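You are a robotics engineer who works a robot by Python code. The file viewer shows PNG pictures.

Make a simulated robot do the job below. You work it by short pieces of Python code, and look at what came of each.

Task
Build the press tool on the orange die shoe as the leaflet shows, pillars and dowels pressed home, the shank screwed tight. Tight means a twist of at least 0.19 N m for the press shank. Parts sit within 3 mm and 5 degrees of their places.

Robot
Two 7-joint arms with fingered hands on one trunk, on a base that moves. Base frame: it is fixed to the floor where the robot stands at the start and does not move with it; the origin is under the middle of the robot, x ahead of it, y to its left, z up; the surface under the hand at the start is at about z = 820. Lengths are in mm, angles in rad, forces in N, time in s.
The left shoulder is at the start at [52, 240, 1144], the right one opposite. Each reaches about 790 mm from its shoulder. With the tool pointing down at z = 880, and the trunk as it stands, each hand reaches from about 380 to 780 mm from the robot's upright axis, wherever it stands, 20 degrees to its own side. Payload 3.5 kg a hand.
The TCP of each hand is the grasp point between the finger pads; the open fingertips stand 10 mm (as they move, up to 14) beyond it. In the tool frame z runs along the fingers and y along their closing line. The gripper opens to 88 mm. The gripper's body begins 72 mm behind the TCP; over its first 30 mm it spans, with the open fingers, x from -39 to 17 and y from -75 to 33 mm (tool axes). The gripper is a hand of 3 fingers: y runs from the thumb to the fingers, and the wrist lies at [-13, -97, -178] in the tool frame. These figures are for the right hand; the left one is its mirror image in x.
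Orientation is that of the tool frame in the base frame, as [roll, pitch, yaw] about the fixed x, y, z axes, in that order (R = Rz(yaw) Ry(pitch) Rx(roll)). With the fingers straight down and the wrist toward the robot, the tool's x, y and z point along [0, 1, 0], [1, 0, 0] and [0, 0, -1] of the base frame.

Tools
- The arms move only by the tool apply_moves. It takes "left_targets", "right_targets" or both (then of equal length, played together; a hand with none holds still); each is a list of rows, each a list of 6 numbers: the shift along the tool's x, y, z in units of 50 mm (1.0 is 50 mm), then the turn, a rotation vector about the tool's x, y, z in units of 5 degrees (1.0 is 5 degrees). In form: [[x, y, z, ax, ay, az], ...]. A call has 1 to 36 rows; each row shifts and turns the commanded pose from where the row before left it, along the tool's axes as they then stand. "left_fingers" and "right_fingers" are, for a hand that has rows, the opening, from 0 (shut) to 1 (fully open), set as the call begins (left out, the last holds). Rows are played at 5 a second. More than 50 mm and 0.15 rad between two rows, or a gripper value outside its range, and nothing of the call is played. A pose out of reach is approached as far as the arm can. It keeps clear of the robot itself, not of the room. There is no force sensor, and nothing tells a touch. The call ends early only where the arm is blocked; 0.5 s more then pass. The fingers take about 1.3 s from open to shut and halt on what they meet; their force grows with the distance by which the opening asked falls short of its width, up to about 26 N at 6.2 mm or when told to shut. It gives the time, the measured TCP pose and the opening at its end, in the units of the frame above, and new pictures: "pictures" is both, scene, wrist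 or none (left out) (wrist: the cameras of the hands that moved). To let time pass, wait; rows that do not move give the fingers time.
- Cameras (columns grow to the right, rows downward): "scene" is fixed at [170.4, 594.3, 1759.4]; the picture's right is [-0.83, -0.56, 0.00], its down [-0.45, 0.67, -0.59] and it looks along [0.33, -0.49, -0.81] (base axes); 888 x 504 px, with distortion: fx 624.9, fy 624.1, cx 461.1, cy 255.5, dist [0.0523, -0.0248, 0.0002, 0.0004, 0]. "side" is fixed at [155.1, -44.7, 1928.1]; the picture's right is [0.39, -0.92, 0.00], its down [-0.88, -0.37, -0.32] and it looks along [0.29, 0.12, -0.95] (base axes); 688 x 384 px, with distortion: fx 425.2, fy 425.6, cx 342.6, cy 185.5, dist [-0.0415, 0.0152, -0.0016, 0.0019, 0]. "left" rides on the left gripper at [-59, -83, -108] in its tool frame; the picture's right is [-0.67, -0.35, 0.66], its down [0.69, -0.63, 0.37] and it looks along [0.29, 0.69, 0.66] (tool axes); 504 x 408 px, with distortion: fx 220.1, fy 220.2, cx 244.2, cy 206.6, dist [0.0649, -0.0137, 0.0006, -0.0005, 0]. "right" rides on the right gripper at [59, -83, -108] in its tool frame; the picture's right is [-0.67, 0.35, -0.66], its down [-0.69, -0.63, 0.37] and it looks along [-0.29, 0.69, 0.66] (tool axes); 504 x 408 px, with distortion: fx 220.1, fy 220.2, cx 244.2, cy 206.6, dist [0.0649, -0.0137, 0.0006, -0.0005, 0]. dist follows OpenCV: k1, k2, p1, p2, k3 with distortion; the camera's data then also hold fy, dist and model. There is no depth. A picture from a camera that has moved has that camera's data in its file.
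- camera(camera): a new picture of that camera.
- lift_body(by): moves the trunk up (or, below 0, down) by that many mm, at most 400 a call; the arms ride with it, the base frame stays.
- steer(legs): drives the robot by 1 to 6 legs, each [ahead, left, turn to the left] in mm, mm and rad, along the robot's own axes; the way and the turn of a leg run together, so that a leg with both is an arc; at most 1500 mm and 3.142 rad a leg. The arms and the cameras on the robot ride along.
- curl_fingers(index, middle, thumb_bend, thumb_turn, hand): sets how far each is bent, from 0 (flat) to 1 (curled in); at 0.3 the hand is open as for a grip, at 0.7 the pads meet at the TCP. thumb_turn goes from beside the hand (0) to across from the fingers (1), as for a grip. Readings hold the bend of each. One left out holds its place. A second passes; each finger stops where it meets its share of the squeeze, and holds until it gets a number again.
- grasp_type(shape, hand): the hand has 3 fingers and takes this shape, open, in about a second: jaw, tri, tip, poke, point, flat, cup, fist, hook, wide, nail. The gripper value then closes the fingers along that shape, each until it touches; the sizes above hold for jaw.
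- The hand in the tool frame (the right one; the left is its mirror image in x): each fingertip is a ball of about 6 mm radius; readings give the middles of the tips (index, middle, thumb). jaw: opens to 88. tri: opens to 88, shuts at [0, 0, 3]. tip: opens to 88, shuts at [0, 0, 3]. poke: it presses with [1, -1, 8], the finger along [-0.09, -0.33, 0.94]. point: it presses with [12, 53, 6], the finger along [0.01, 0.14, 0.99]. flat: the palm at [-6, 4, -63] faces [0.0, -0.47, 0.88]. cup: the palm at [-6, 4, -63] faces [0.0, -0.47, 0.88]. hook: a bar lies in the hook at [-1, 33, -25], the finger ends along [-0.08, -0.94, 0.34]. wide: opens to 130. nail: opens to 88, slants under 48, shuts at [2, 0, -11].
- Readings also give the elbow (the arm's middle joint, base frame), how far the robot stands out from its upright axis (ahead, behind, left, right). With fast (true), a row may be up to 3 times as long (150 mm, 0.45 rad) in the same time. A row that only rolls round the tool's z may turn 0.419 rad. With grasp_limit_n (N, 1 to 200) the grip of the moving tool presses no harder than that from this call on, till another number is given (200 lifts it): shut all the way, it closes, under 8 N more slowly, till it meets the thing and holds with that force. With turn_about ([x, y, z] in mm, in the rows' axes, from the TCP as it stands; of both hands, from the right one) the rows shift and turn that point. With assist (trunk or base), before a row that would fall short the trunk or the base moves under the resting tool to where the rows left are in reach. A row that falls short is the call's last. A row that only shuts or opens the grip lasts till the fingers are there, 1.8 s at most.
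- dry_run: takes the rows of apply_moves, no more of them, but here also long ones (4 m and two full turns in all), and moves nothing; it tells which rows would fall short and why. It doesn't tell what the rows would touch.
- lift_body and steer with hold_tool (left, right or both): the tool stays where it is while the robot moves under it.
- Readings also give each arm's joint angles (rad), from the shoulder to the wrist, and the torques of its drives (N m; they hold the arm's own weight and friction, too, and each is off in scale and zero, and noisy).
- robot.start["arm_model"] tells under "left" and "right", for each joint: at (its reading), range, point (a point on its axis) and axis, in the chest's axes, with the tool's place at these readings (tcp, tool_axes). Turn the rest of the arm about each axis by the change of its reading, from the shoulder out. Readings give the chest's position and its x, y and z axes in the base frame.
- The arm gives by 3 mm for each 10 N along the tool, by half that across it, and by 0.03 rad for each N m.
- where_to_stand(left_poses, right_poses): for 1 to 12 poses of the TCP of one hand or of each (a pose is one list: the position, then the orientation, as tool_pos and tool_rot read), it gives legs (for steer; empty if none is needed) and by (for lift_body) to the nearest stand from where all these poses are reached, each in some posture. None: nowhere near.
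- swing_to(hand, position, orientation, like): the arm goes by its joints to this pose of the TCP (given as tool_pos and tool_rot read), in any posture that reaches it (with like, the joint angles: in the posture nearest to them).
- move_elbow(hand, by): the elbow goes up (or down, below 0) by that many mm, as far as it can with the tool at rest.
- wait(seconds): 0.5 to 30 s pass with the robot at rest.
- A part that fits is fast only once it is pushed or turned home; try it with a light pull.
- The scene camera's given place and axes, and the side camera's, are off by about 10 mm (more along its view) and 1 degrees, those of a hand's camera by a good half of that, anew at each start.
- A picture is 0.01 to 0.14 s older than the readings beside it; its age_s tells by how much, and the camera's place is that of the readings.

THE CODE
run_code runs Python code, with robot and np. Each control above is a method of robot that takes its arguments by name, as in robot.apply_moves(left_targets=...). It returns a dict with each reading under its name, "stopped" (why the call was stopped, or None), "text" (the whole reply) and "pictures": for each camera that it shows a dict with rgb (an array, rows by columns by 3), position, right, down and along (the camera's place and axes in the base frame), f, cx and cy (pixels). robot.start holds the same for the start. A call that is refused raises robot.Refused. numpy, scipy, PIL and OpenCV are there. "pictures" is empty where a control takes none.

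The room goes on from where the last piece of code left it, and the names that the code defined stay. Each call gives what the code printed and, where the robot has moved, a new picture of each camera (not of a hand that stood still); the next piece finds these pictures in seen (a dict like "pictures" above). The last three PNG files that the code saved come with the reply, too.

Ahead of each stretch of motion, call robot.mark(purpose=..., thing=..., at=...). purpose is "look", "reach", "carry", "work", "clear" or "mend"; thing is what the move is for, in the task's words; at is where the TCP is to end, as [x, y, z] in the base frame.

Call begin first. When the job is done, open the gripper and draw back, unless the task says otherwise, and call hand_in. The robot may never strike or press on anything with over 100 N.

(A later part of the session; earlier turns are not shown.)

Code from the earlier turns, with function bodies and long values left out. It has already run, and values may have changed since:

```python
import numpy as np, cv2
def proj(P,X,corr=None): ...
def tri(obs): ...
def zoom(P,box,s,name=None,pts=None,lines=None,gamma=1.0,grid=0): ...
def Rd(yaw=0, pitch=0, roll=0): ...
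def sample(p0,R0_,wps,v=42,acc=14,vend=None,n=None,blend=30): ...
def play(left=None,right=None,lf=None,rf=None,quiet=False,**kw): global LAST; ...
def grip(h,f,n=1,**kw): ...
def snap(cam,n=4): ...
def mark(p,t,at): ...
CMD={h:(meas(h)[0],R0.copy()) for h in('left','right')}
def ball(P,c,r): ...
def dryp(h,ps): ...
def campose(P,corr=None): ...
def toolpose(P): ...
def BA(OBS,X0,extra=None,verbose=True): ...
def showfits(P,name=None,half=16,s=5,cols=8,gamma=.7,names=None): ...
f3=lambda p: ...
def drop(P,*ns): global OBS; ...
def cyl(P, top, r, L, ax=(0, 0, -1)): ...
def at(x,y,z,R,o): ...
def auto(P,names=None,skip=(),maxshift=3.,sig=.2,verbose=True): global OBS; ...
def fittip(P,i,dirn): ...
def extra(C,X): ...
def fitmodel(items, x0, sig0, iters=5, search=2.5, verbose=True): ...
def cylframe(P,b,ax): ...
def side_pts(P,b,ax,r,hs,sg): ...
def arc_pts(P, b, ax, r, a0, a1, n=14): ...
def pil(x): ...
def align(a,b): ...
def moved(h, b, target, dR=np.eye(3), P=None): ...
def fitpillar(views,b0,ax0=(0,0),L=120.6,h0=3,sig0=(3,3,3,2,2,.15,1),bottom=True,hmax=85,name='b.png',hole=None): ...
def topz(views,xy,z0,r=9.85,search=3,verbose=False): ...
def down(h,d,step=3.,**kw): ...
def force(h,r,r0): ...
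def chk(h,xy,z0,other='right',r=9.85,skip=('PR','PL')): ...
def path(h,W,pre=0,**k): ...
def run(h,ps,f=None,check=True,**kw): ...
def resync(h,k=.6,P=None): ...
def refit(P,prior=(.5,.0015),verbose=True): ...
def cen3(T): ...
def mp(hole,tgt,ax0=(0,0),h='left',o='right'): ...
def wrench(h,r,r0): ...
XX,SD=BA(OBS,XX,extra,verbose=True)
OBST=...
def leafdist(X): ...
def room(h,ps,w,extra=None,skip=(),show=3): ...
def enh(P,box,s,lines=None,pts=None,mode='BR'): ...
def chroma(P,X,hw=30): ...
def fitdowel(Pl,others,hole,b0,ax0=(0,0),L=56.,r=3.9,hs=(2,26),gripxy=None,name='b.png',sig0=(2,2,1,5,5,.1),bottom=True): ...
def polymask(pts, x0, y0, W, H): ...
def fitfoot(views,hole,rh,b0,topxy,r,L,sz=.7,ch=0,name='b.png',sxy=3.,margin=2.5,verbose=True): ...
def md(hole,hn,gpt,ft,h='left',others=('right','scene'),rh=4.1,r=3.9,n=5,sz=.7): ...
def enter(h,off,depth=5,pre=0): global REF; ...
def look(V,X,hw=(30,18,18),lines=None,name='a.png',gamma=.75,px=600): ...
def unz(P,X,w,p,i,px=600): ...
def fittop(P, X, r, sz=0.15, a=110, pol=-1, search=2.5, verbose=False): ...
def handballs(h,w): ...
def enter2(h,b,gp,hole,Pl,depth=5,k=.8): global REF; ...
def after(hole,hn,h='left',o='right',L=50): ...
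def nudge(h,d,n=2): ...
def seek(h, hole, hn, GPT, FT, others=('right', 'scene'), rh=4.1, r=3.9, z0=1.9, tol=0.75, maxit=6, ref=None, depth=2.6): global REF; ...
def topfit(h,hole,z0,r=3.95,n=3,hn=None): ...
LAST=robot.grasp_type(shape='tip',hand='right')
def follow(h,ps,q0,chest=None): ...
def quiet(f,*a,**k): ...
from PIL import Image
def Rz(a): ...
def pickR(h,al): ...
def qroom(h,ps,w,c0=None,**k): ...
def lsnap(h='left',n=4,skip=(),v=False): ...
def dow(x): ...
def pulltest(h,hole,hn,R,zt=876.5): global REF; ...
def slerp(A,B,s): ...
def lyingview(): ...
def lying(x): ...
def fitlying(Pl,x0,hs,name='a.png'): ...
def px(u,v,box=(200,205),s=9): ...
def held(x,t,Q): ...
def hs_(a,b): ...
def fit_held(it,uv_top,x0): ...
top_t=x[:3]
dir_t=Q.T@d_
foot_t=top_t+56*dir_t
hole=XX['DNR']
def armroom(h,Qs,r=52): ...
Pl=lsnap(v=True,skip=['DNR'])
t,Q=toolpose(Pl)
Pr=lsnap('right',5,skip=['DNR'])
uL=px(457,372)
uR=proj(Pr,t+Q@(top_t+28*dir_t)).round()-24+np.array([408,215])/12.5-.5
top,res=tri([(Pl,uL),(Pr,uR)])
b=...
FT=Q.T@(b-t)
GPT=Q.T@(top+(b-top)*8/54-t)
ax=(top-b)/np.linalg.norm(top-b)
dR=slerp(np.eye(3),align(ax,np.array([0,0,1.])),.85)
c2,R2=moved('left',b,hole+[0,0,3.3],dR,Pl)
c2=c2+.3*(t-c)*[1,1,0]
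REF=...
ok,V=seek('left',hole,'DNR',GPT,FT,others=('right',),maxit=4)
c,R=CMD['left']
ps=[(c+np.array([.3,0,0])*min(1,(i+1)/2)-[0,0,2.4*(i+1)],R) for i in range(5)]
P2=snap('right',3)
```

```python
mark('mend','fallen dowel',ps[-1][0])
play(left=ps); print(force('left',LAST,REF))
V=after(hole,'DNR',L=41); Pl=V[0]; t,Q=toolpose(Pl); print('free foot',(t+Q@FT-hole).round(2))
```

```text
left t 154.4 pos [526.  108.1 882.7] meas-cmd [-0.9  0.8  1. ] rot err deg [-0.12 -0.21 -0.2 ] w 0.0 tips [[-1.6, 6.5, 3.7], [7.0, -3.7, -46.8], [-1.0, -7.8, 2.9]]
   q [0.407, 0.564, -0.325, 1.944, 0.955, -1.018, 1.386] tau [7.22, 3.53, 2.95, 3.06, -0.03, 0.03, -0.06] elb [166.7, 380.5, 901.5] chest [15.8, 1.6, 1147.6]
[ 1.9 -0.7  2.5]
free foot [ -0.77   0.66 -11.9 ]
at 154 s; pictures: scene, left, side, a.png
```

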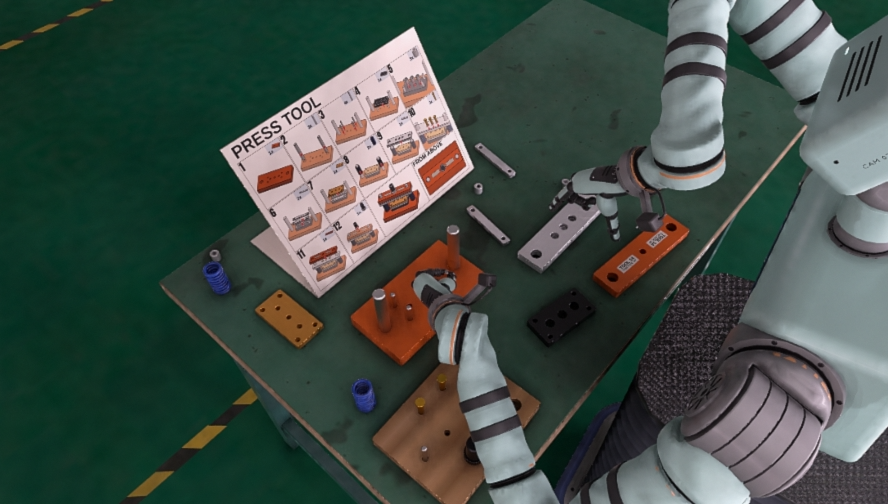

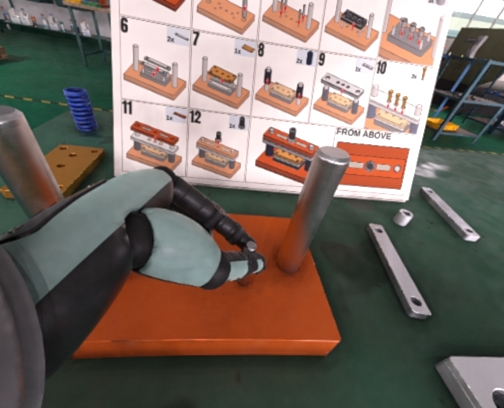

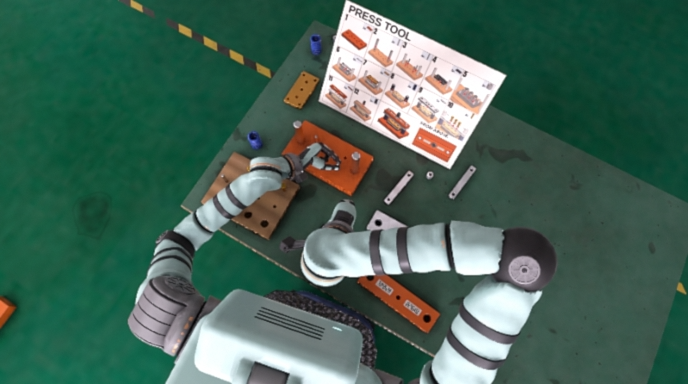

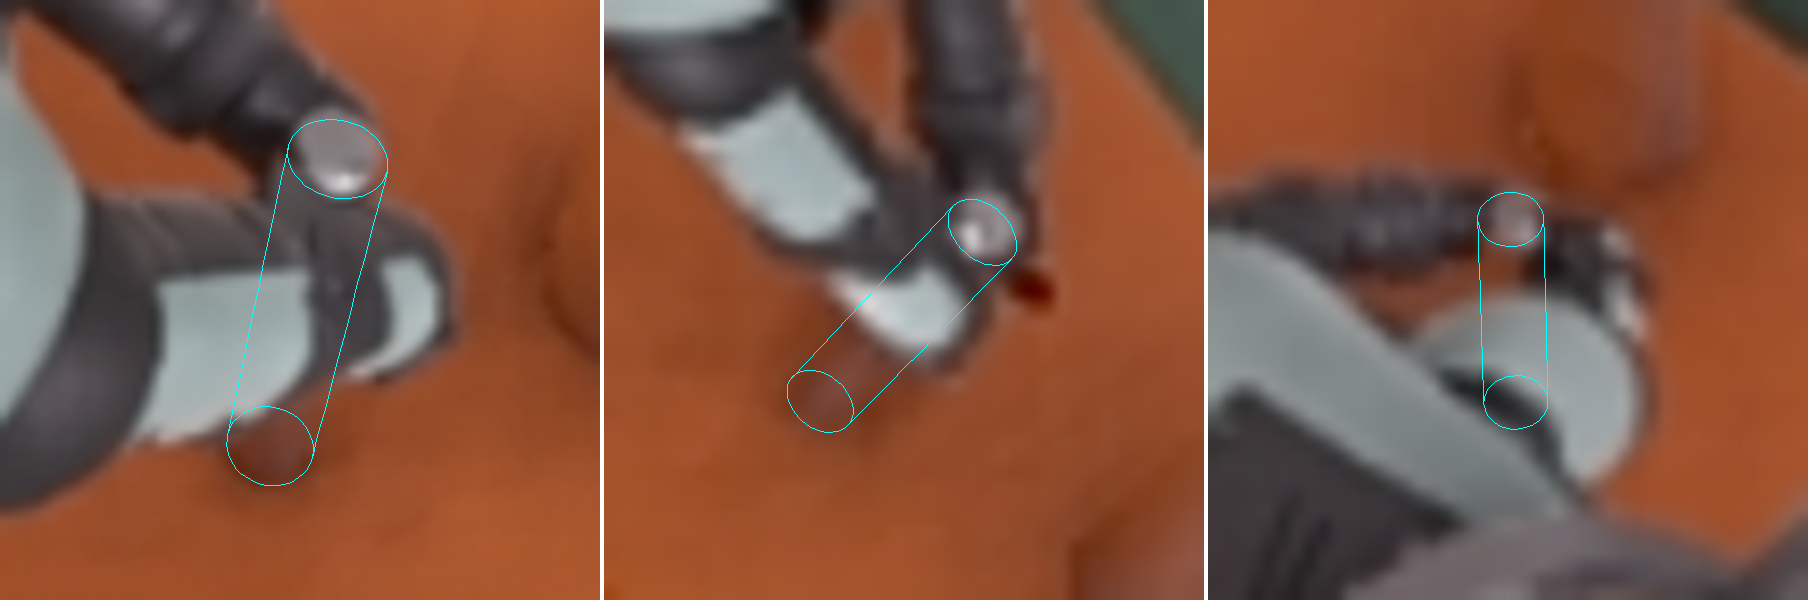

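```python
c,R=CMD['left']; Rv=Rd(-8); OBST['DNR']=(*hole[:2],887,4)
tg=np.r_[hole[:2],899.]-Rv@[.8,-.5,0]
mark('work','dowel',tg)
p1=c+[0,0,22]; R1=slerp(R,Rv,.2)
ps=[(c,R)]*2+[(c+[0,0,4],R),(c+[0,0,11],slerp(R,Rv,.04)),(c+[0,0,18],slerp(R,Rv,.11)),(p1,R1)]
ps2=[(p1+(tg-p1)*s,slerp(R1,Rv,s)) for s in (.13,.28,.44,.6,.75,.88,.96,1)]
room('left',ps+ps2,20,skip=['DNR']); armroom('left',follow('left',ps+ps2,LAST['left_joint angles'])); print(dryp('left',ps+ps2))
run('left',ps,.2,quiet=True); run('left',ps2,0,grasp_limit_n=6)
Pl=lsnap(skip=['DNR'],v=True); t,Q=toolpose(Pl); REF=LAST
print('hole in tool',(Q.T@(hole-t)).round(2),t.round(1))
T=t+np.array(LAST['left_fingertips'])@Q.T
zoom(Pl,(210,210,310,300),10,name='a.png',lines=cyl(Pl,np.r_[hole[:2],886],3.9,41.5)+[ball(Pl,T[0],6),ball(Pl,T[2],7)],gamma=.8)
```

```text
room [('pilR', 17.6), ('DNL', 27.2), ('pilL', 32.3)]
forearm room [('sh', 11), ('pu2', 53), ('pu1', 55)] elbow end [291. 363. 985.]
every row is in reach
left t 159.2 pos [526.4 105.  899.9] meas-cmd [-0.7  0.5  0.9] rot err deg [ 0.28 -0.07 -0.01] w 0.1 tips [[-2.9, 1.5, 2.6], [6.8, -3.2, -47.2], [0.2, -5.1, 1.5]]
   q [0.904, 0.634, -0.686, 1.93, 1.131, -1.902, 1.496] tau [12.43, 2.91, 4.94, 2.52, -0.24, 0.1, 0.07] elb [290.7, 362.6, 984.0] chest [15.2, -0.3, 1147.3]
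left 204 ['DFR', 'SL', 'SM', 'r1F', 'r1N', 'y3', 'yNL', 'yNR']
refit left 204 8 [ 0.08 -0.14 -0.76] [-0.01  0.01 -0.05] rms px 0.10
hole in tool [ 0.21  1.27 55.09] [525.3 105.1 899.6]
at 159 s; pictures: scene, left, side, a.png
```

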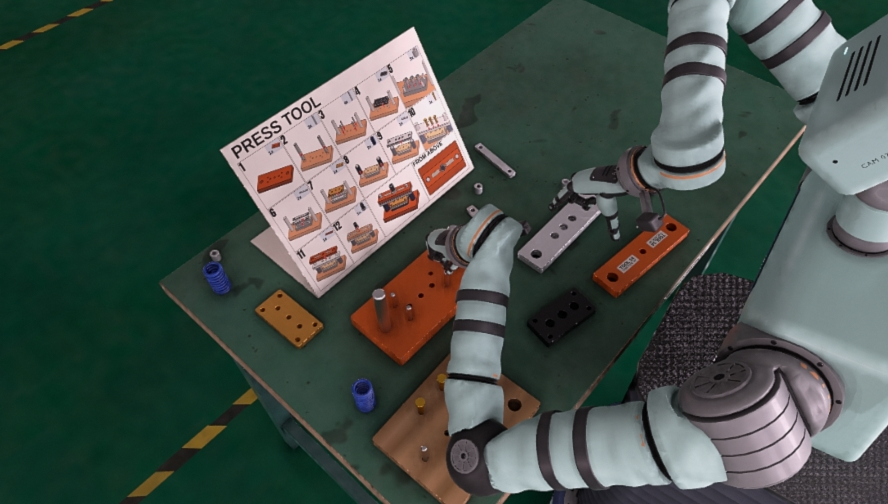

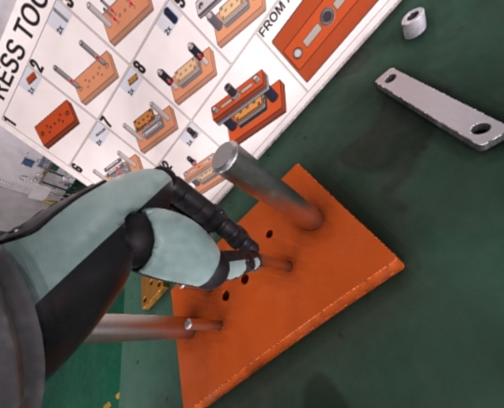

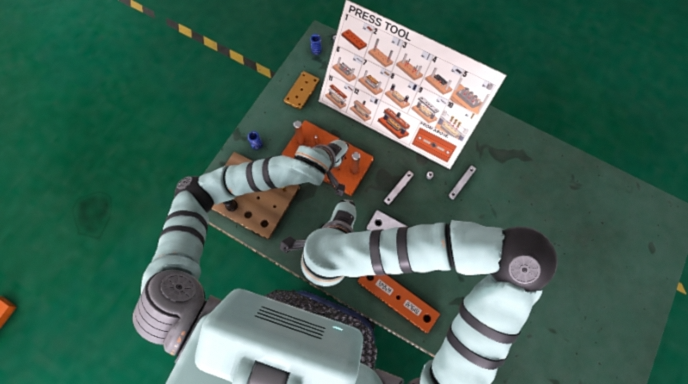

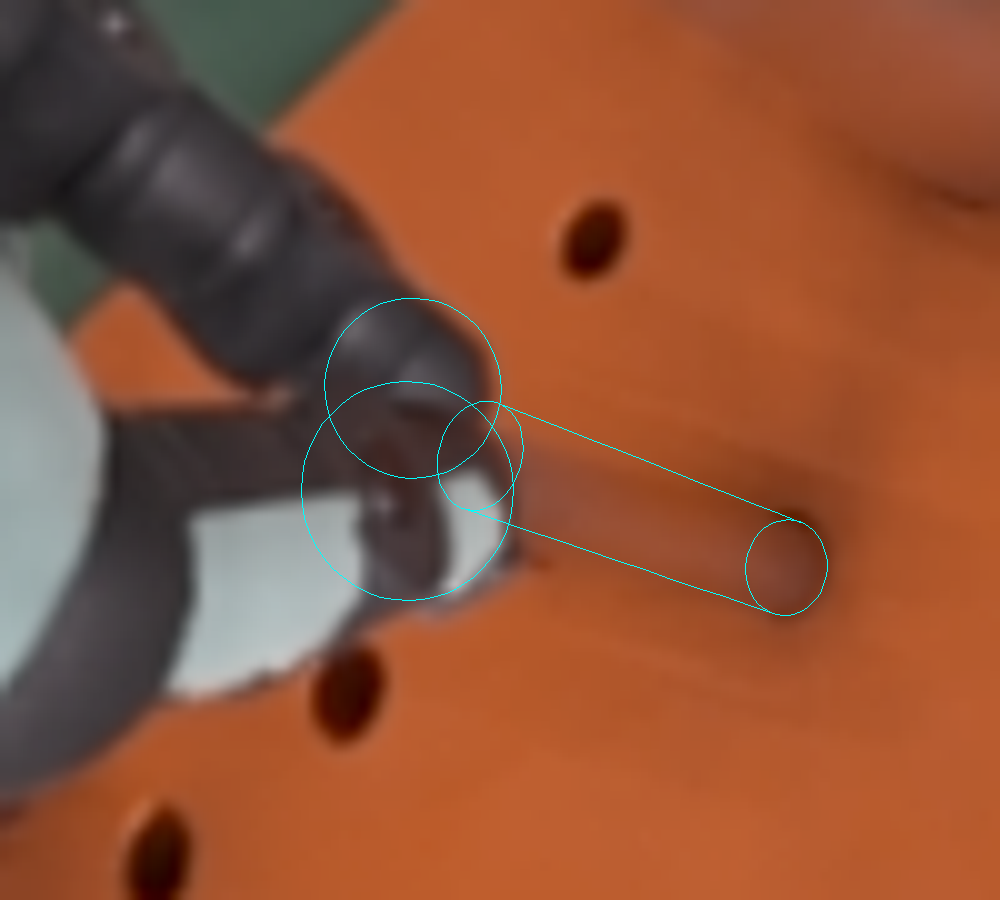

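```python
def presstop(h,hole,hn,P,zend=878.5,z1=None):
    global REF
    t,Q=toolpose(P); c,R=CMD[h]; tp=np.array(LAST[h+'_fingertips']); m=(tp[0]*.55+tp[2]*.45)*[1,1,0]
    d=np.r_[hole[:2]-(t+Q@m)[:2],0]; d=d+.4*(t-c)*[1,1,0]; print('shift',d.round(2))
    D=c[2]-zend; n=int(np.ceil((D-4)/2.5))
    mark('work','dowel',c+d-[0,0,D])
    ps=[(c+d*.7-[0,0,1.5],R)]+[(c+d-[0,0,z],R) for z in np.linspace(4,D,n+1)]
    play(**{h:ps}); P,z=topfit(h,hole,881,hn=hn); t,Q=toolpose(P); print('hole in tool',(Q.T@(hole-t)).round(1)); return P
Pl=presstop('left',hole,'DNR',Pl,879.5)
V=after(hole,'DNR',L=36.3)
```

```text
shift [2.36 1.77 0.  ]
left t 161.2 pos [529.2 106.2 887.9] meas-cmd [-0.3 -0.1  8.4] rot err deg [-0.02 -0.55 -0.01] w 0.1 tips [[-2.6, 2.3, 3.5], [7.2, -1.9, -49.2], [1.5, -4.0, 1.8]]
   q [0.885, 0.627, -0.696, 1.901, 1.08, -1.843, 1.457] tau [3.83, 3.06, -0.4, -1.88, 0.77, -0.36, -0.15] elb [287.4, 363.1, 980.4] chest [12.4, 0.3, 1149.3]
  tcp z 888.2 top 881.5 force [-1.8 -0.4 19.2] tips [[-2.6, 2.3, 3.5], [7.2, -1.9, -49.2], [1.5, -4.0, 1.8]]
hole in tool [ 0.3 -1.4 43.7]
at 161 s; pictures: scene, left, side, a.png
```

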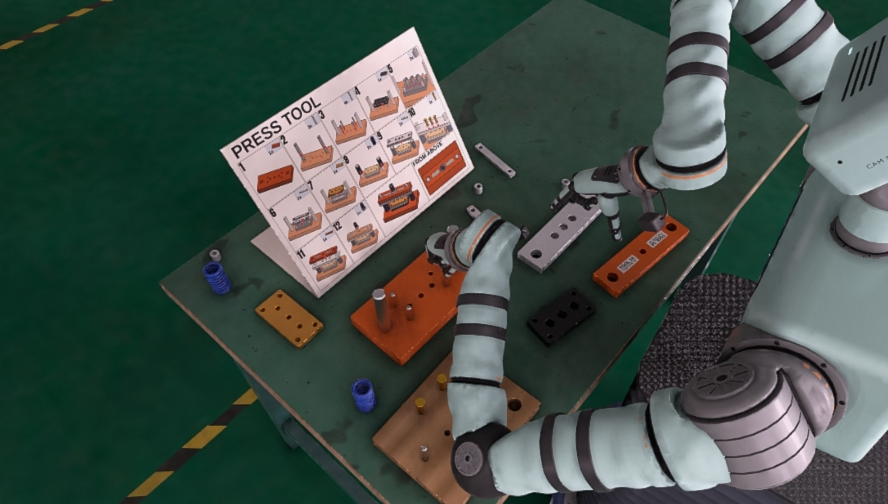

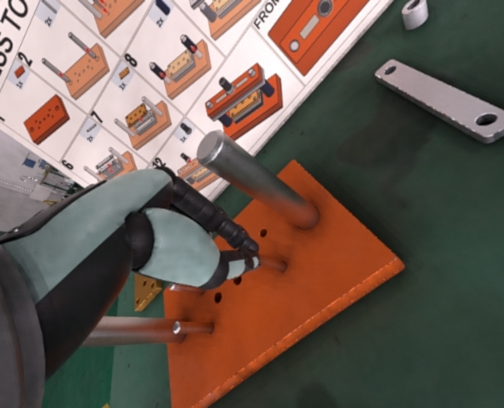

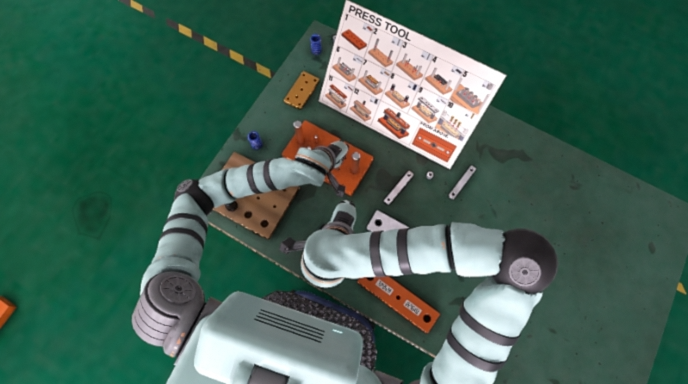

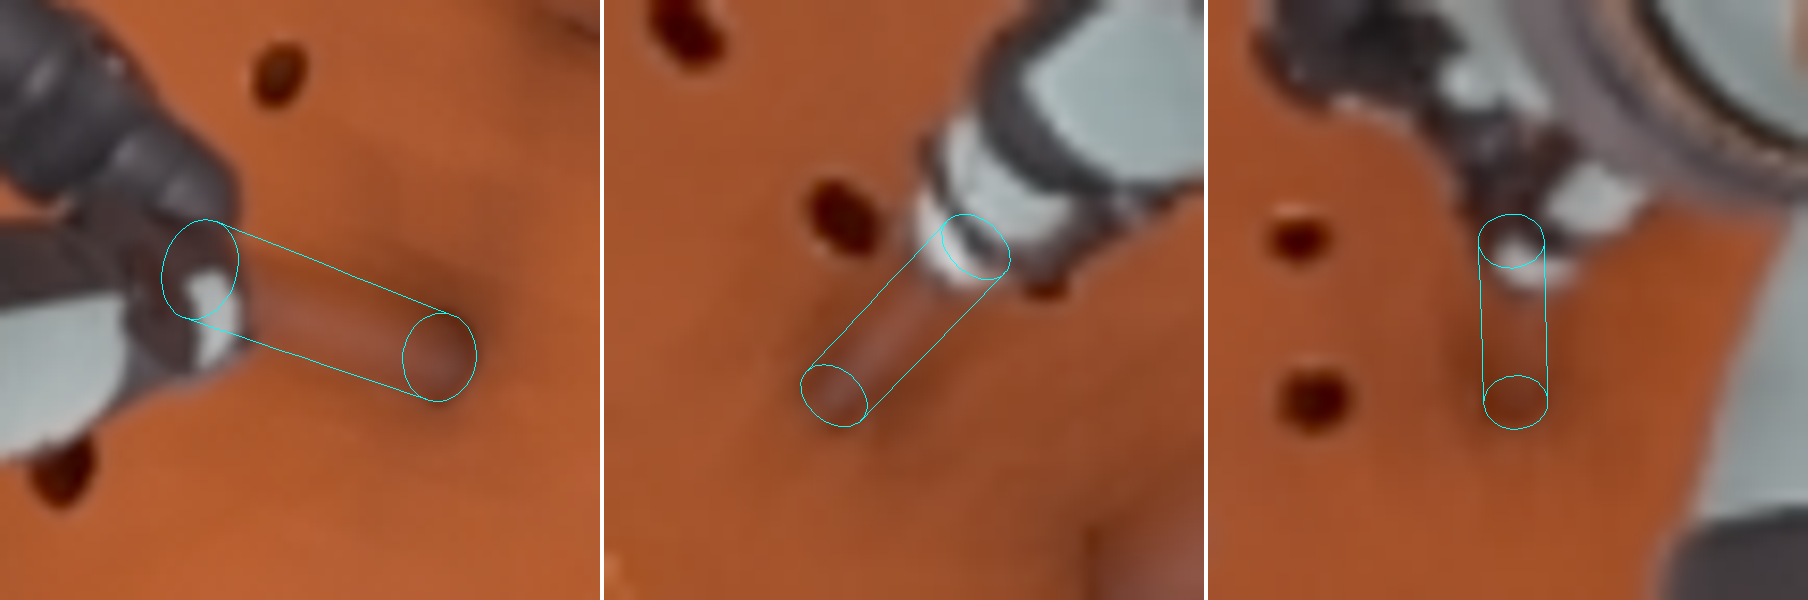

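```python
P=pulltest('left',hole,'DNR',Rd(-8))
t,Q=toolpose(P); ht=Q.T@(hole-t)
zoom(P,(210,210,310,300),8,name='a.png',lines=cyl(P,np.r_[hole[:2],880.8],3.9,36.3),gamma=.8)
def pull2(h,hole,hn):
    global REF
    grip(h,0,7,grasp_limit_n=6,quiet=True); REF=LAST; z0=toolpose(lsnap(h,skip=[hn]))[0][2]
    down(h,-4.5,step=1.5,quiet=True); P=lsnap(h,skip=[hn]); print('hand rose',round(toolpose(P)[0][2]-z0,2),'force',force(h,LAST,REF),LAST[h+'_fingertips'])
if abs(ht[0])<1.8: pull2('left',hole,'DNR')
```

```text
hole in tool [-0.5  0.1 33. ]
top before 879.96
hand rose 1.06 force [-1.8  0.3 -4.4] [[-1.0, 5.9, 3.8], [7.0, -2.5, -48.7], [0.0, -9.6, 2.4]]
at 167 s; pictures: scene, left, side, a.png
```

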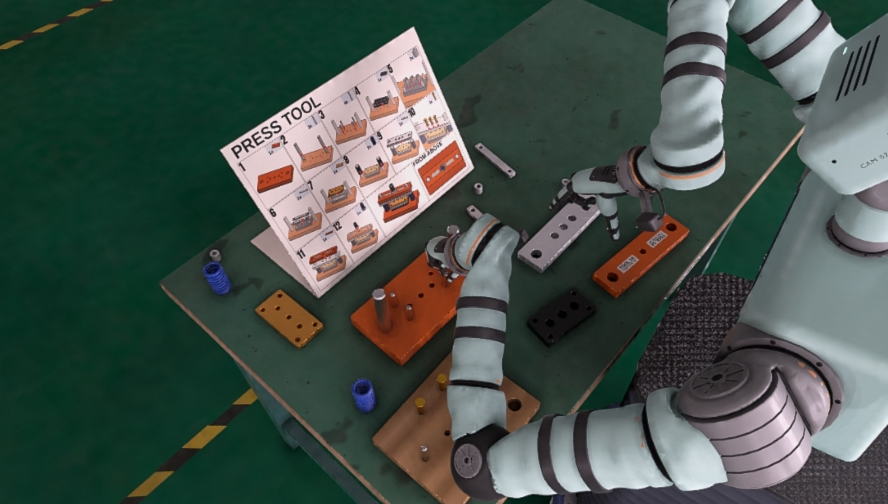

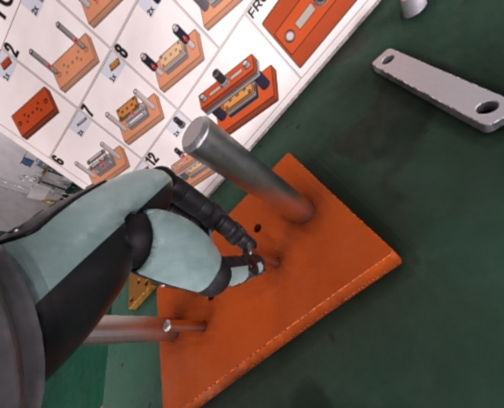

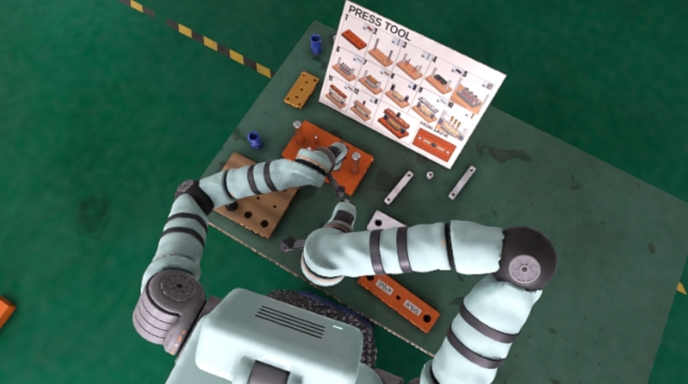

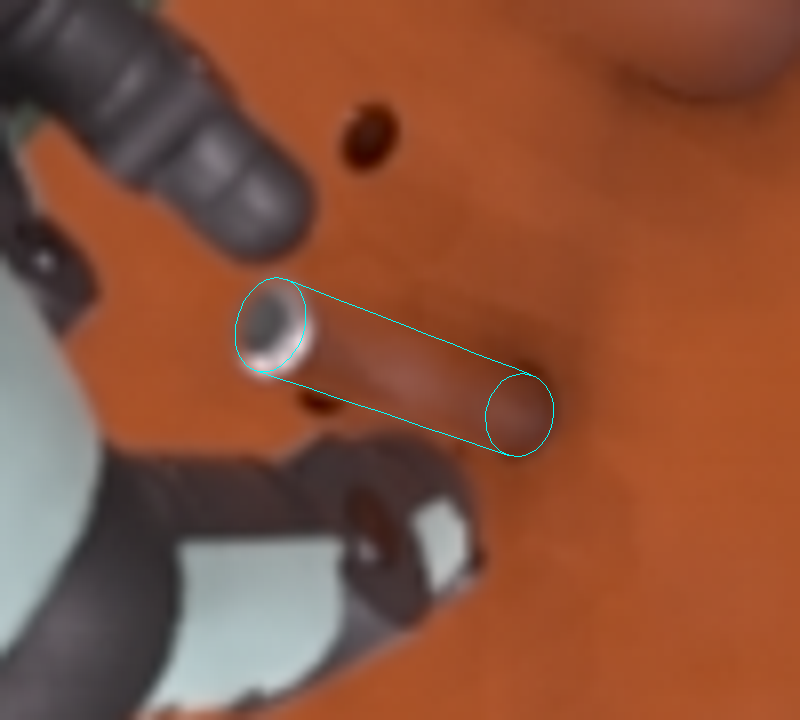

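```python
OBST['DNR']=(*XX['DNR'][:2],881,4); SKIP=['PR','PL','DFL','DNL','DNR']
c,R=CMD['left']; c0=c-[0,0,3]
for yw in (-25,-35,-45):
    Rg=Rd(yw); tg=np.r_[XX['d4'][:2],897.]-Rg@[0,-1.2,0]
    W=[(c0+[0,0,24],R,12),(np.array([450,240,925.]),slerp(R,Rg,.5),60),(tg+[0,0,8],Rg,6),(tg,Rg)]
    ps=[(c0,R)]*2+sample(c0,R,W,v=42)
    full=ps+[(tg-[0,0,22],Rg)]
    Qs=follow('left',full,LAST['left_joint angles']); print(yw,len(ps),dryp('left',full),Qs[-1].round(2),Qs[:,3].max().round(2)); room('left',full,22,skip=['DNR','d4']); armroom('left',Qs)
```

```text
-25 13 every row is in reach [-0.17  1.22  0.17  2.17  1.52 -1.16  0.34] 2.28
room [('pilR', 17.1), ('pu3', 28.2), ('pu2', 35.9)]
forearm room [('sh', 49), ('d4', 83), ('pu2', 101)] elbow end [  34.  524. 1044.]
-35 13 every row is in reach [-0.14  1.22  0.16  2.11  1.69 -1.17  0.08] 2.24
room [('pilR', 17.1), ('pu3', 28.2), ('pu2', 36.0)]
forearm room [('sh', 49), ('d4', 83), ('pu2', 101)] elbow end [  40.  525. 1045.]
-45 13 every row is in reach [-0.1   1.23  0.14  2.05  1.86 -1.23 -0.14] 2.21
room [('pilR', 17.1), ('pu3', 28.3), ('pu2', 35.8)]
forearm room [('sh', 49), ('d4', 83), ('pu2', 101)] elbow end [  49.  525. 1045.]
at 167 s; pictures: scene, side
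```

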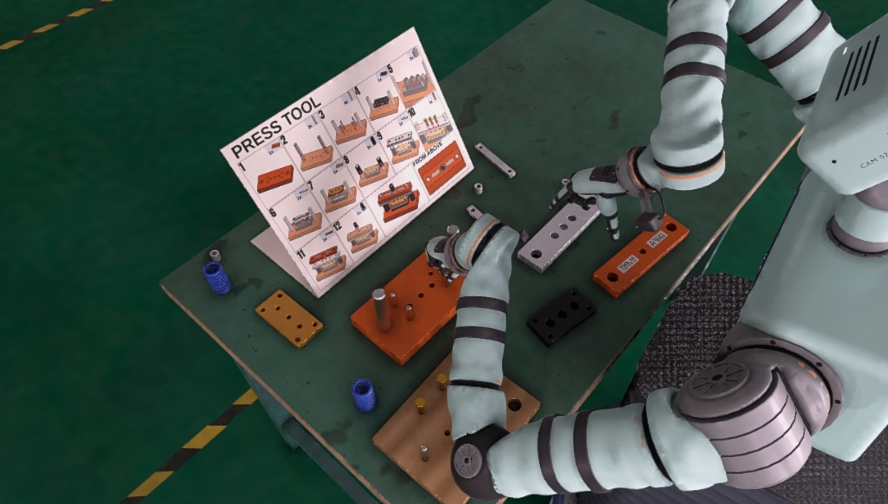

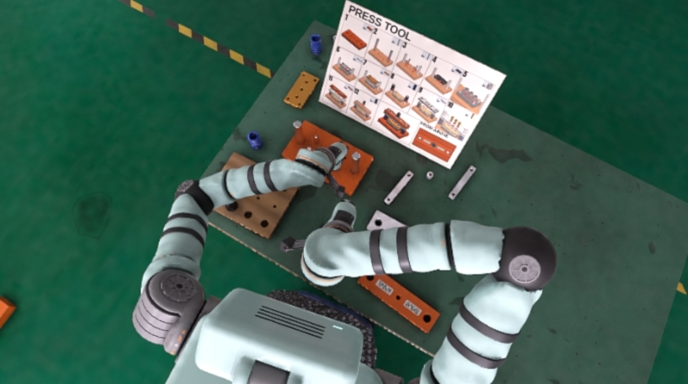

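```python
Rg=Rd(-25); d4=XX['d4']+[.3,.4,0]; tg=np.r_[d4[:2],875.]-Rg@[-.2,-1.0,0]+[.7,0,0]
W=[(c0+[0,0,24],R,12),(np.array([450,240,925.]),slerp(R,Rg,.5),60),(tg+[0,0,32],Rg,12),(tg,Rg)]
ps=[(c0,R)]*2+sample(c0,R,W,v=42,vend=4)
print(len(ps),[p[0].round(0).tolist() for p in ps[-6:]]); room('left',ps,22,skip=['DNR'])
mark('reach','dowel',tg)
run('left',ps,.28)
Pl=lsnap(v=True); t,Q=toolpose(Pl)
x,E=fittop(Pl,XX['d4'],3.9,verbose=True); print('top in tool',(Q.T@(x[:3]-t)).round(2),LAST['left_fingertips'])
zoom(Pl,(190,190,350,340),6,name='a.png',lines=cyl(Pl,x[:3],3.9,45.5),gamma=.8)
```

```text
17 [[395.0, 350.0, 910.0], [388.0, 366.0, 906.0], [386.0, 370.0, 896.0], [386.0, 370.0, 885.0], [386.0, 370.0, 878.0], [386.0, 370.0, 875.0]]
room [('d4', 4.3), ('pilR', 17.1), ('pu3', 29.4)]
left t 170.7 pos [386.  371.2 873.3] meas-cmd [ 0.3  1.  -1.7] rot err deg [-0.14 -0.03 -0.31] w 26.8 tips [[0.3, 18.1, 3.0], [6.5, -3.4, -40.2], [-0.1, -19.2, 2.3]]
   q [-0.15, 1.159, 0.192, 2.178, 1.531, -1.234, 0.339] tau [3.66, 8.24, 5.56, 1.74, 0.07, 0.48, 0.05] elb [31.8, 518.7, 1028.0] chest [14.5, 1.0, 1146.8]
left 212 ['SL', 'SM', 'SR']
refit left 212 3 [ 0.06 -0.7  -0.19] [ 0.17  0.01 -0.  ] rms px 0.12
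fit [383.42 369.89 880.78   3.91] sd [0.18 0.07 0.15 0.06]
    left 25 / 36 med -0.02 mad 0.09
top in tool [-1.09 -1.56 -7.33] [[0.3, 18.1, 3.0], [6.5, -3.4, -40.2], [-0.1, -19.2, 2.3]]
at 171 s; pictures: scene, left, side, a.png
```

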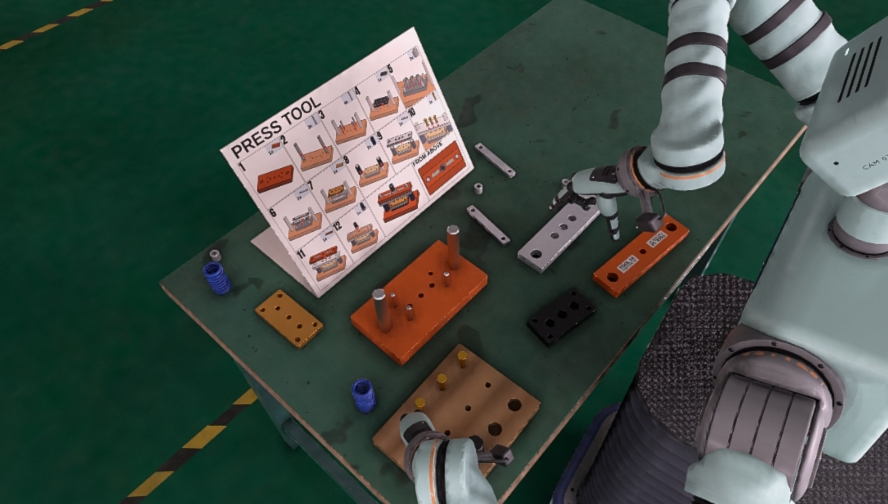

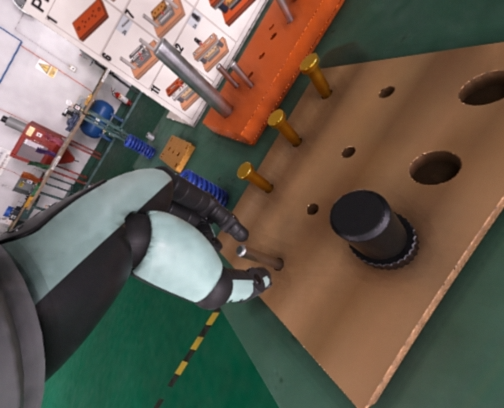

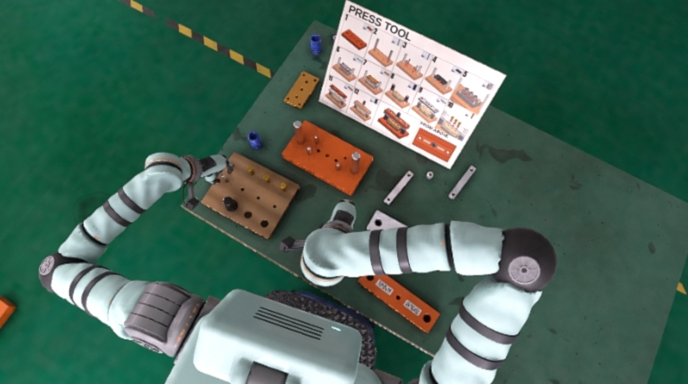

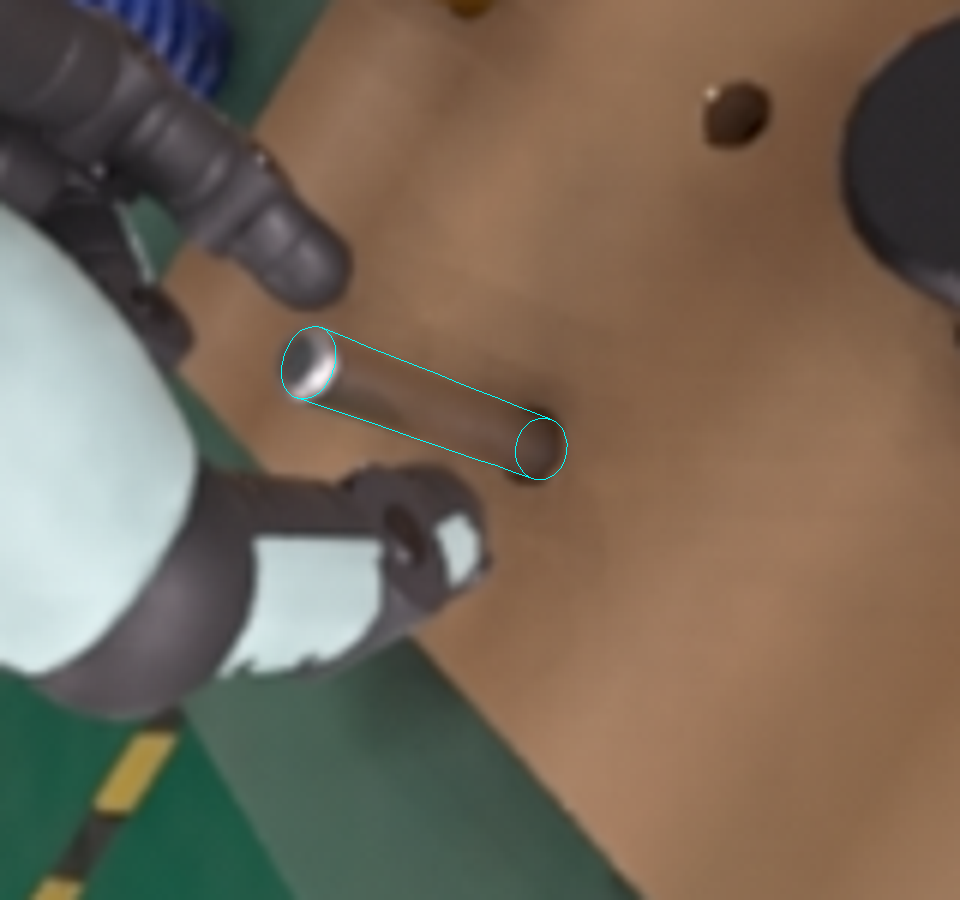

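```python
c,R=CMD['left']; nudge('left',R@[-1.1,-.8,0])
Pl=lsnap(); t,Q=toolpose(Pl); x,E=fittop(Pl,XX['d4'],3.9); tt=Q.T@(x[:3]-t); print('top in tool',tt.round(2))
if -.8<tt[0]<1.0:
    grip('left',0,7,grasp_limit_n=5)
    Pl=lsnap(); t,Q=toolpose(Pl)
zoom(Pl,(190,190,350,340),6,name='a.png',lines=cyl(Pl,x[:3],3.9,45.5),gamma=.8)
```

```text
top in tool [-0.08 -0.91 -7.08]
left t 173.8 pos [385.2 369.3 874.8] meas-cmd [ 0.7 -0.2 -0.2] rot err deg [-0.14 -0.03 -0.31] w 2.9 tips [[-1.2, 7.6, 4.3], [6.9, -3.4, -46.3], [-0.5, -8.2, 1.9]]
   q [-0.152, 1.159, 0.194, 2.18, 1.529, -1.234, 0.34] tau [3.66, 8.43, 5.29, 1.64, 0.11, 0.34, 0.0] elb [29.6, 515.1, 1027.9] chest [14.4, 1.0, 1146.8]
at 174 s; pictures: scene, left, side, a.png
```

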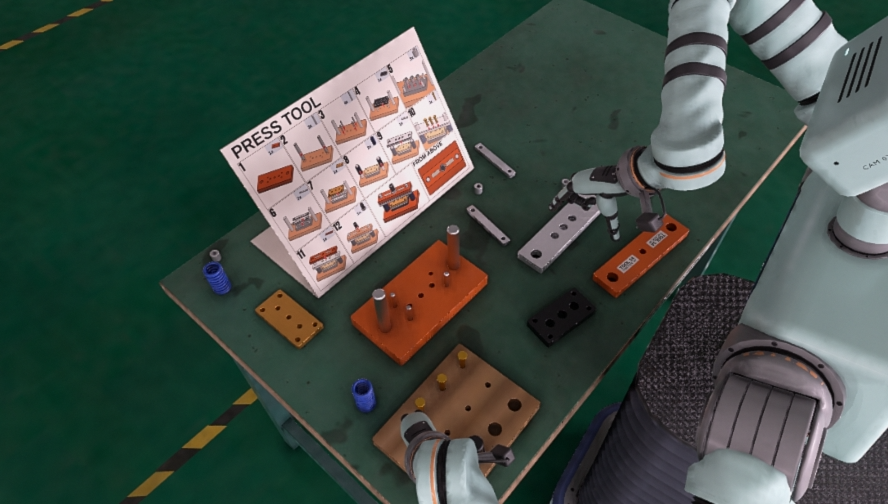

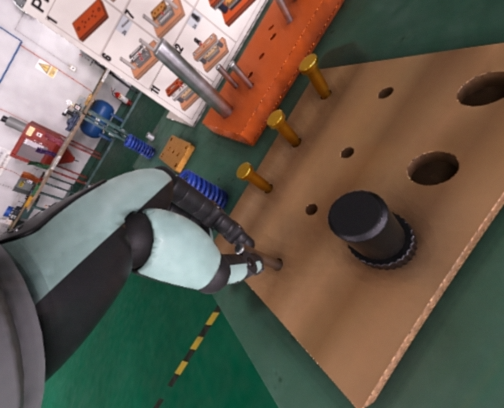

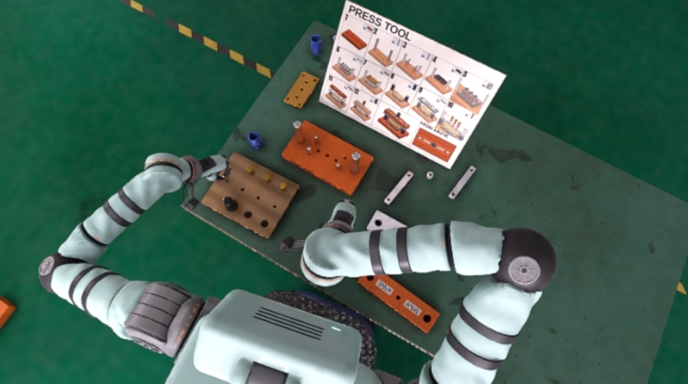

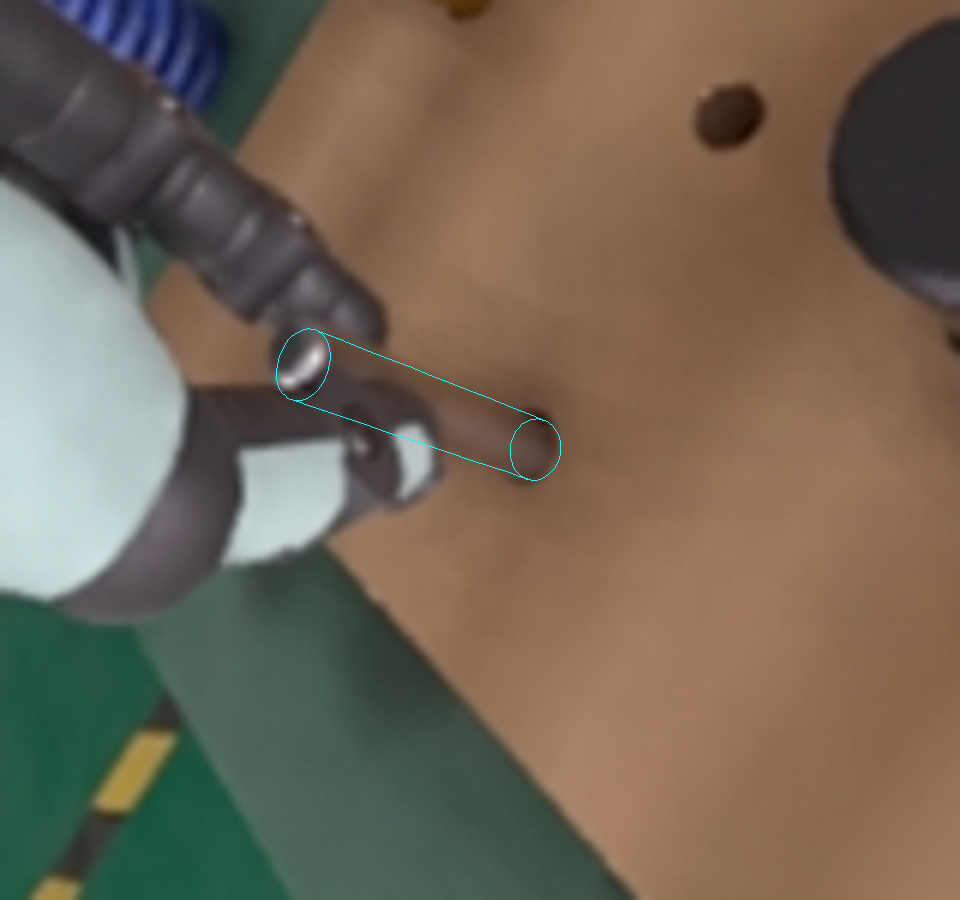

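```python
GPT=np.array([-.2,-.6,3.]); FT=np.array([-.2,-1.2,47.2])
c,R=CMD['left']; Ri=Rd(-25); hole=XX['DFR']; OBST.pop('d4',None)
tg=hole+[0,0,7]-Ri@FT+[.7,-.5,0]
W=[(c+[0,0,68],R,25),(np.array([520,160,943.]),Ri,40),(np.r_[tg[:2]+[-1,4],930],Ri,15),(tg+[0,0,10],Ri),(tg,Ri)]
ps=[(c+[0,0,z],R) for z in (3,9,17)]+sample(c+[0,0,17],R,W,v=38)
ex=np.array([[-.2,-1,z,4] for z in (20,35,46)],float)
print(len(ps)); room('left',ps,8,extra=ex,show=5); print(qroom('left',[(tg-[0,0,22],Ri)],22,c0=(tg,Ri))); armroom('left',follow('left',ps+[(tg-[0,0,22],Ri)],LAST['left_joint angles']))
mark('carry','dowel',tg)
r=run('left',ps)
REF=LAST
b,gp,Pl,V=md(hole,'DFR',GPT,FT,others=('right',)); V.append(snap('scene'))
look(V,hole+[0,0,26],hw=(38,20,24),lines=lambda P:cyl(P,b,3.9,54,gp-b))
```

```text
16
room [('pu3', 18.6), ('DNR', 21.3), ('pu2', 22.8), ('pilR', 26.6), ('DNL', 30.6)]
(np.float64(8.657497167643541), "room [('DNR', 8.7), ('pilR', 25.8), ('DNL', 69.8)]")
forearm room [('sh', 69), ('pilR', 91), ('pilL', 93)] elbow end [ 300.  366. 1001.]
left t 177.4 pos [565.9 100.  898.8] meas-cmd [-0.2  0.9  0.1] rot err deg [-0.25  0.01 -0.31] w 3.8 tips [[-1.2, 7.6, 4.3], [7.3, -2.2, -48.6], [-0.9, -8.1, 1.7]]
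   q [0.986, 0.668, -0.693, 1.726, 1.215, -1.559, 0.984] tau [12.91, 3.29, 5.63, 2.41, -0.14, 0.37, 0.01] elb [300.7, 367.3, 1008.6] chest [14.8, 2.0, 1148.4]
refit left 215 11 [ 0.1  -1.56 -0.83] [-0.07 -0.08 -0.02] rms px 0.10
refit right 216 16 [-0.13  0.27  0.62] [-0.02 -0.03 -0.05] rms px 0.12
foot-hole [-1.07 -0.36  8.37] sd [0.47 0.16 0.65] views [-0.32  0.08  0.82  0.04 -0.08  0.48] cost 45/213
tilt % [ 4.3 -0.7] foot in tool [-0.67 -2.55 47.36]
at 177 s; pictures: scene, left, side, b.png, a.png
```

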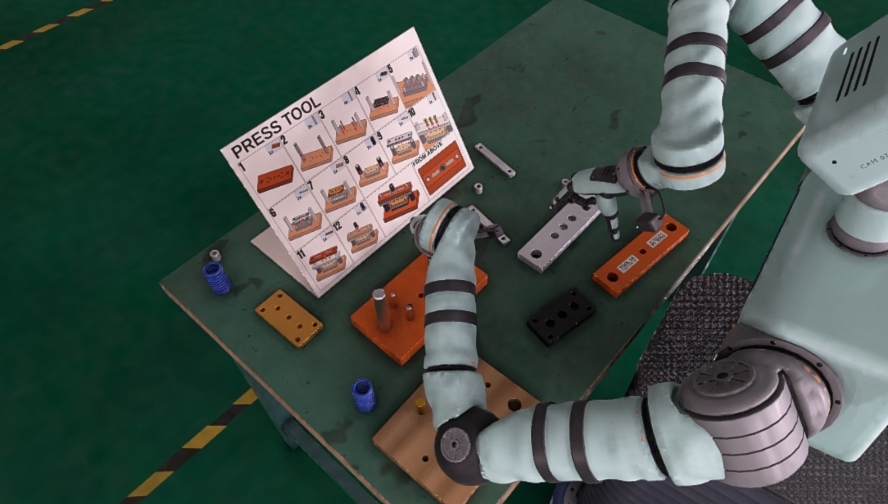

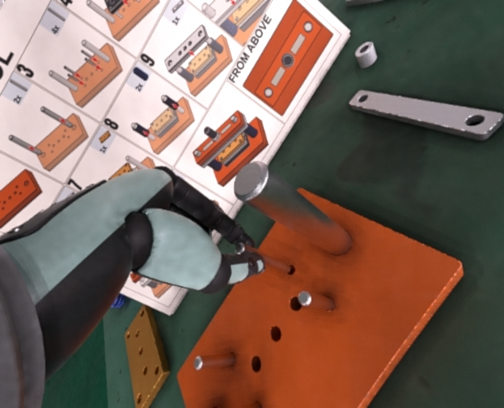

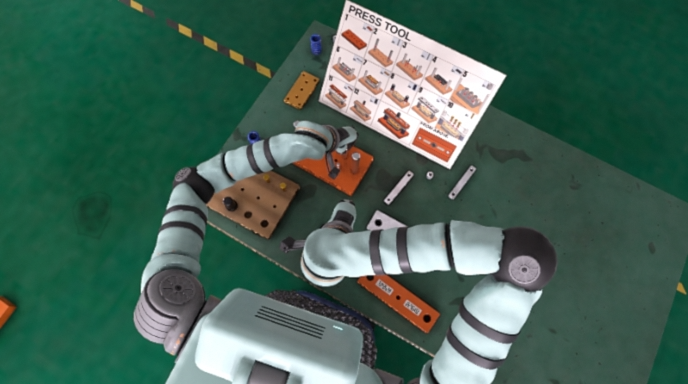

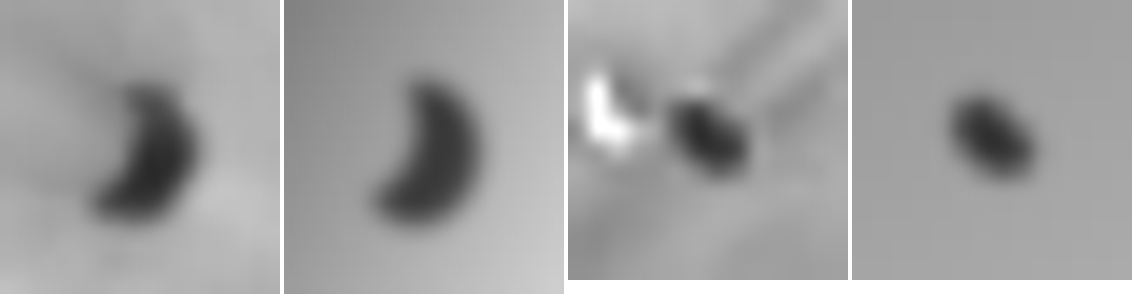

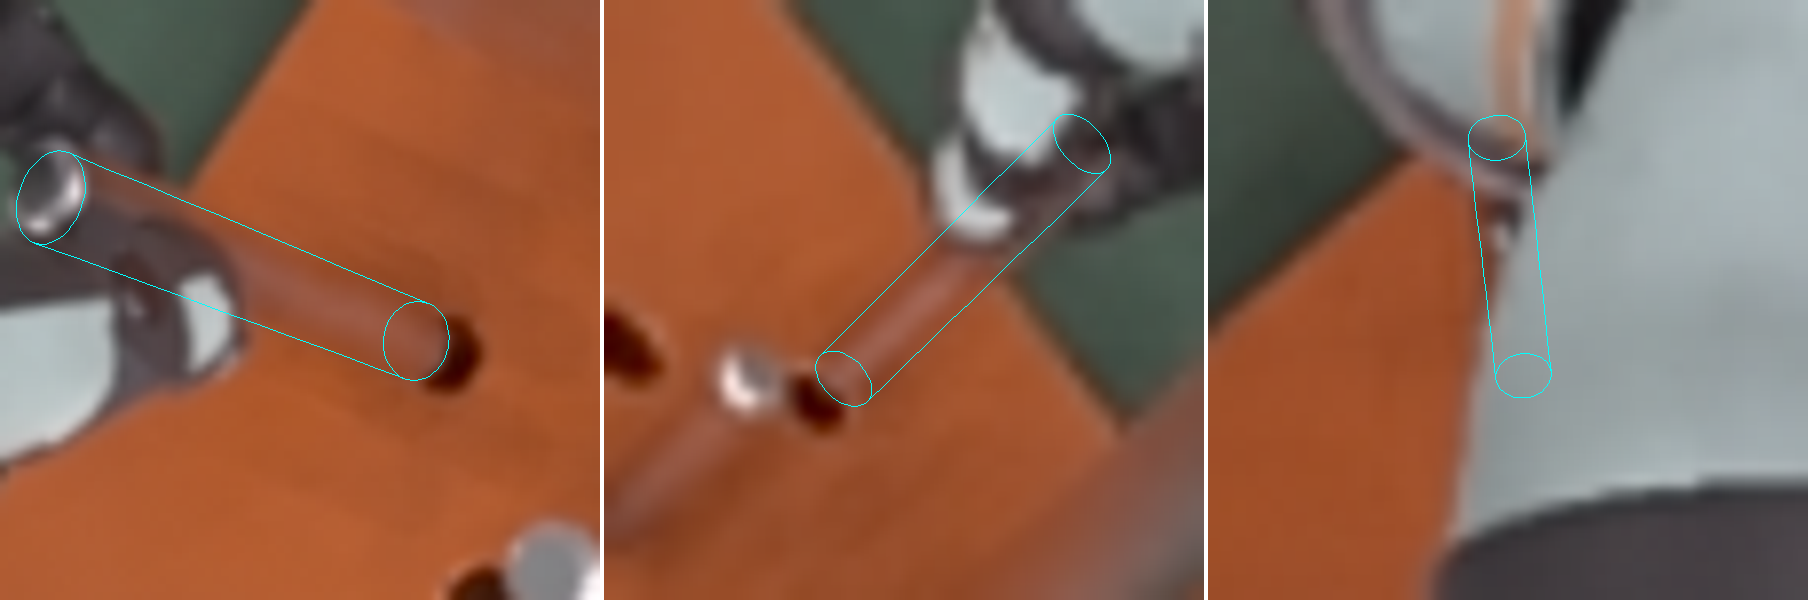

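```python
t,Q=toolpose(Pl); FT=Q.T@(b-t)
ax=(gp-b)/np.linalg.norm(gp-b); dR=slerp(np.eye(3),align(ax,np.array([0,0,1.])),.8)
c2,R2=moved('left',b,hole+[0,0,3.2],dR,Pl); c,R=CMD['left']
c2=c2+.3*(t-c)*[1,1,0]
mark('carry','dowel',c2)
run('left',[(c+(c2-c)*s,slerp(R,R2,s)) for s in(.4,.8,1)],quiet=True); print(LAST['left_fingertips'],force('left',LAST,REF))
if abs(force('left',LAST,REF)[2])<1.0: REF=LAST
ok,V=seek('left',hole,'DFR',GPT,FT,others=('right',),maxit=4)
print(ok,LAST['left_fingertips'])
V=after(hole,'DFR')
```

```text
[[-1.2, 7.6, 4.3], [7.3, -2.2, -48.6], [-0.9, -8.1, 1.7]] [ 0.2 -0.1  0.1]
0 F [0. 0. 0.] foot [ 0.58 -0.13  2.93] free foot [ 0.55 -0.2   3.04]
   move [-0.23  0.05 -3.68]
1 in: F [ 0.4 -0.1 -0.2] free [-0.85  0.87 -1.58]
True [[-1.2, 7.6, 4.3], [7.3, -2.2, -48.6], [-0.9, -8.1, 1.7]]
at 179 s; pictures: scene, left, side, b.png, a.png
```

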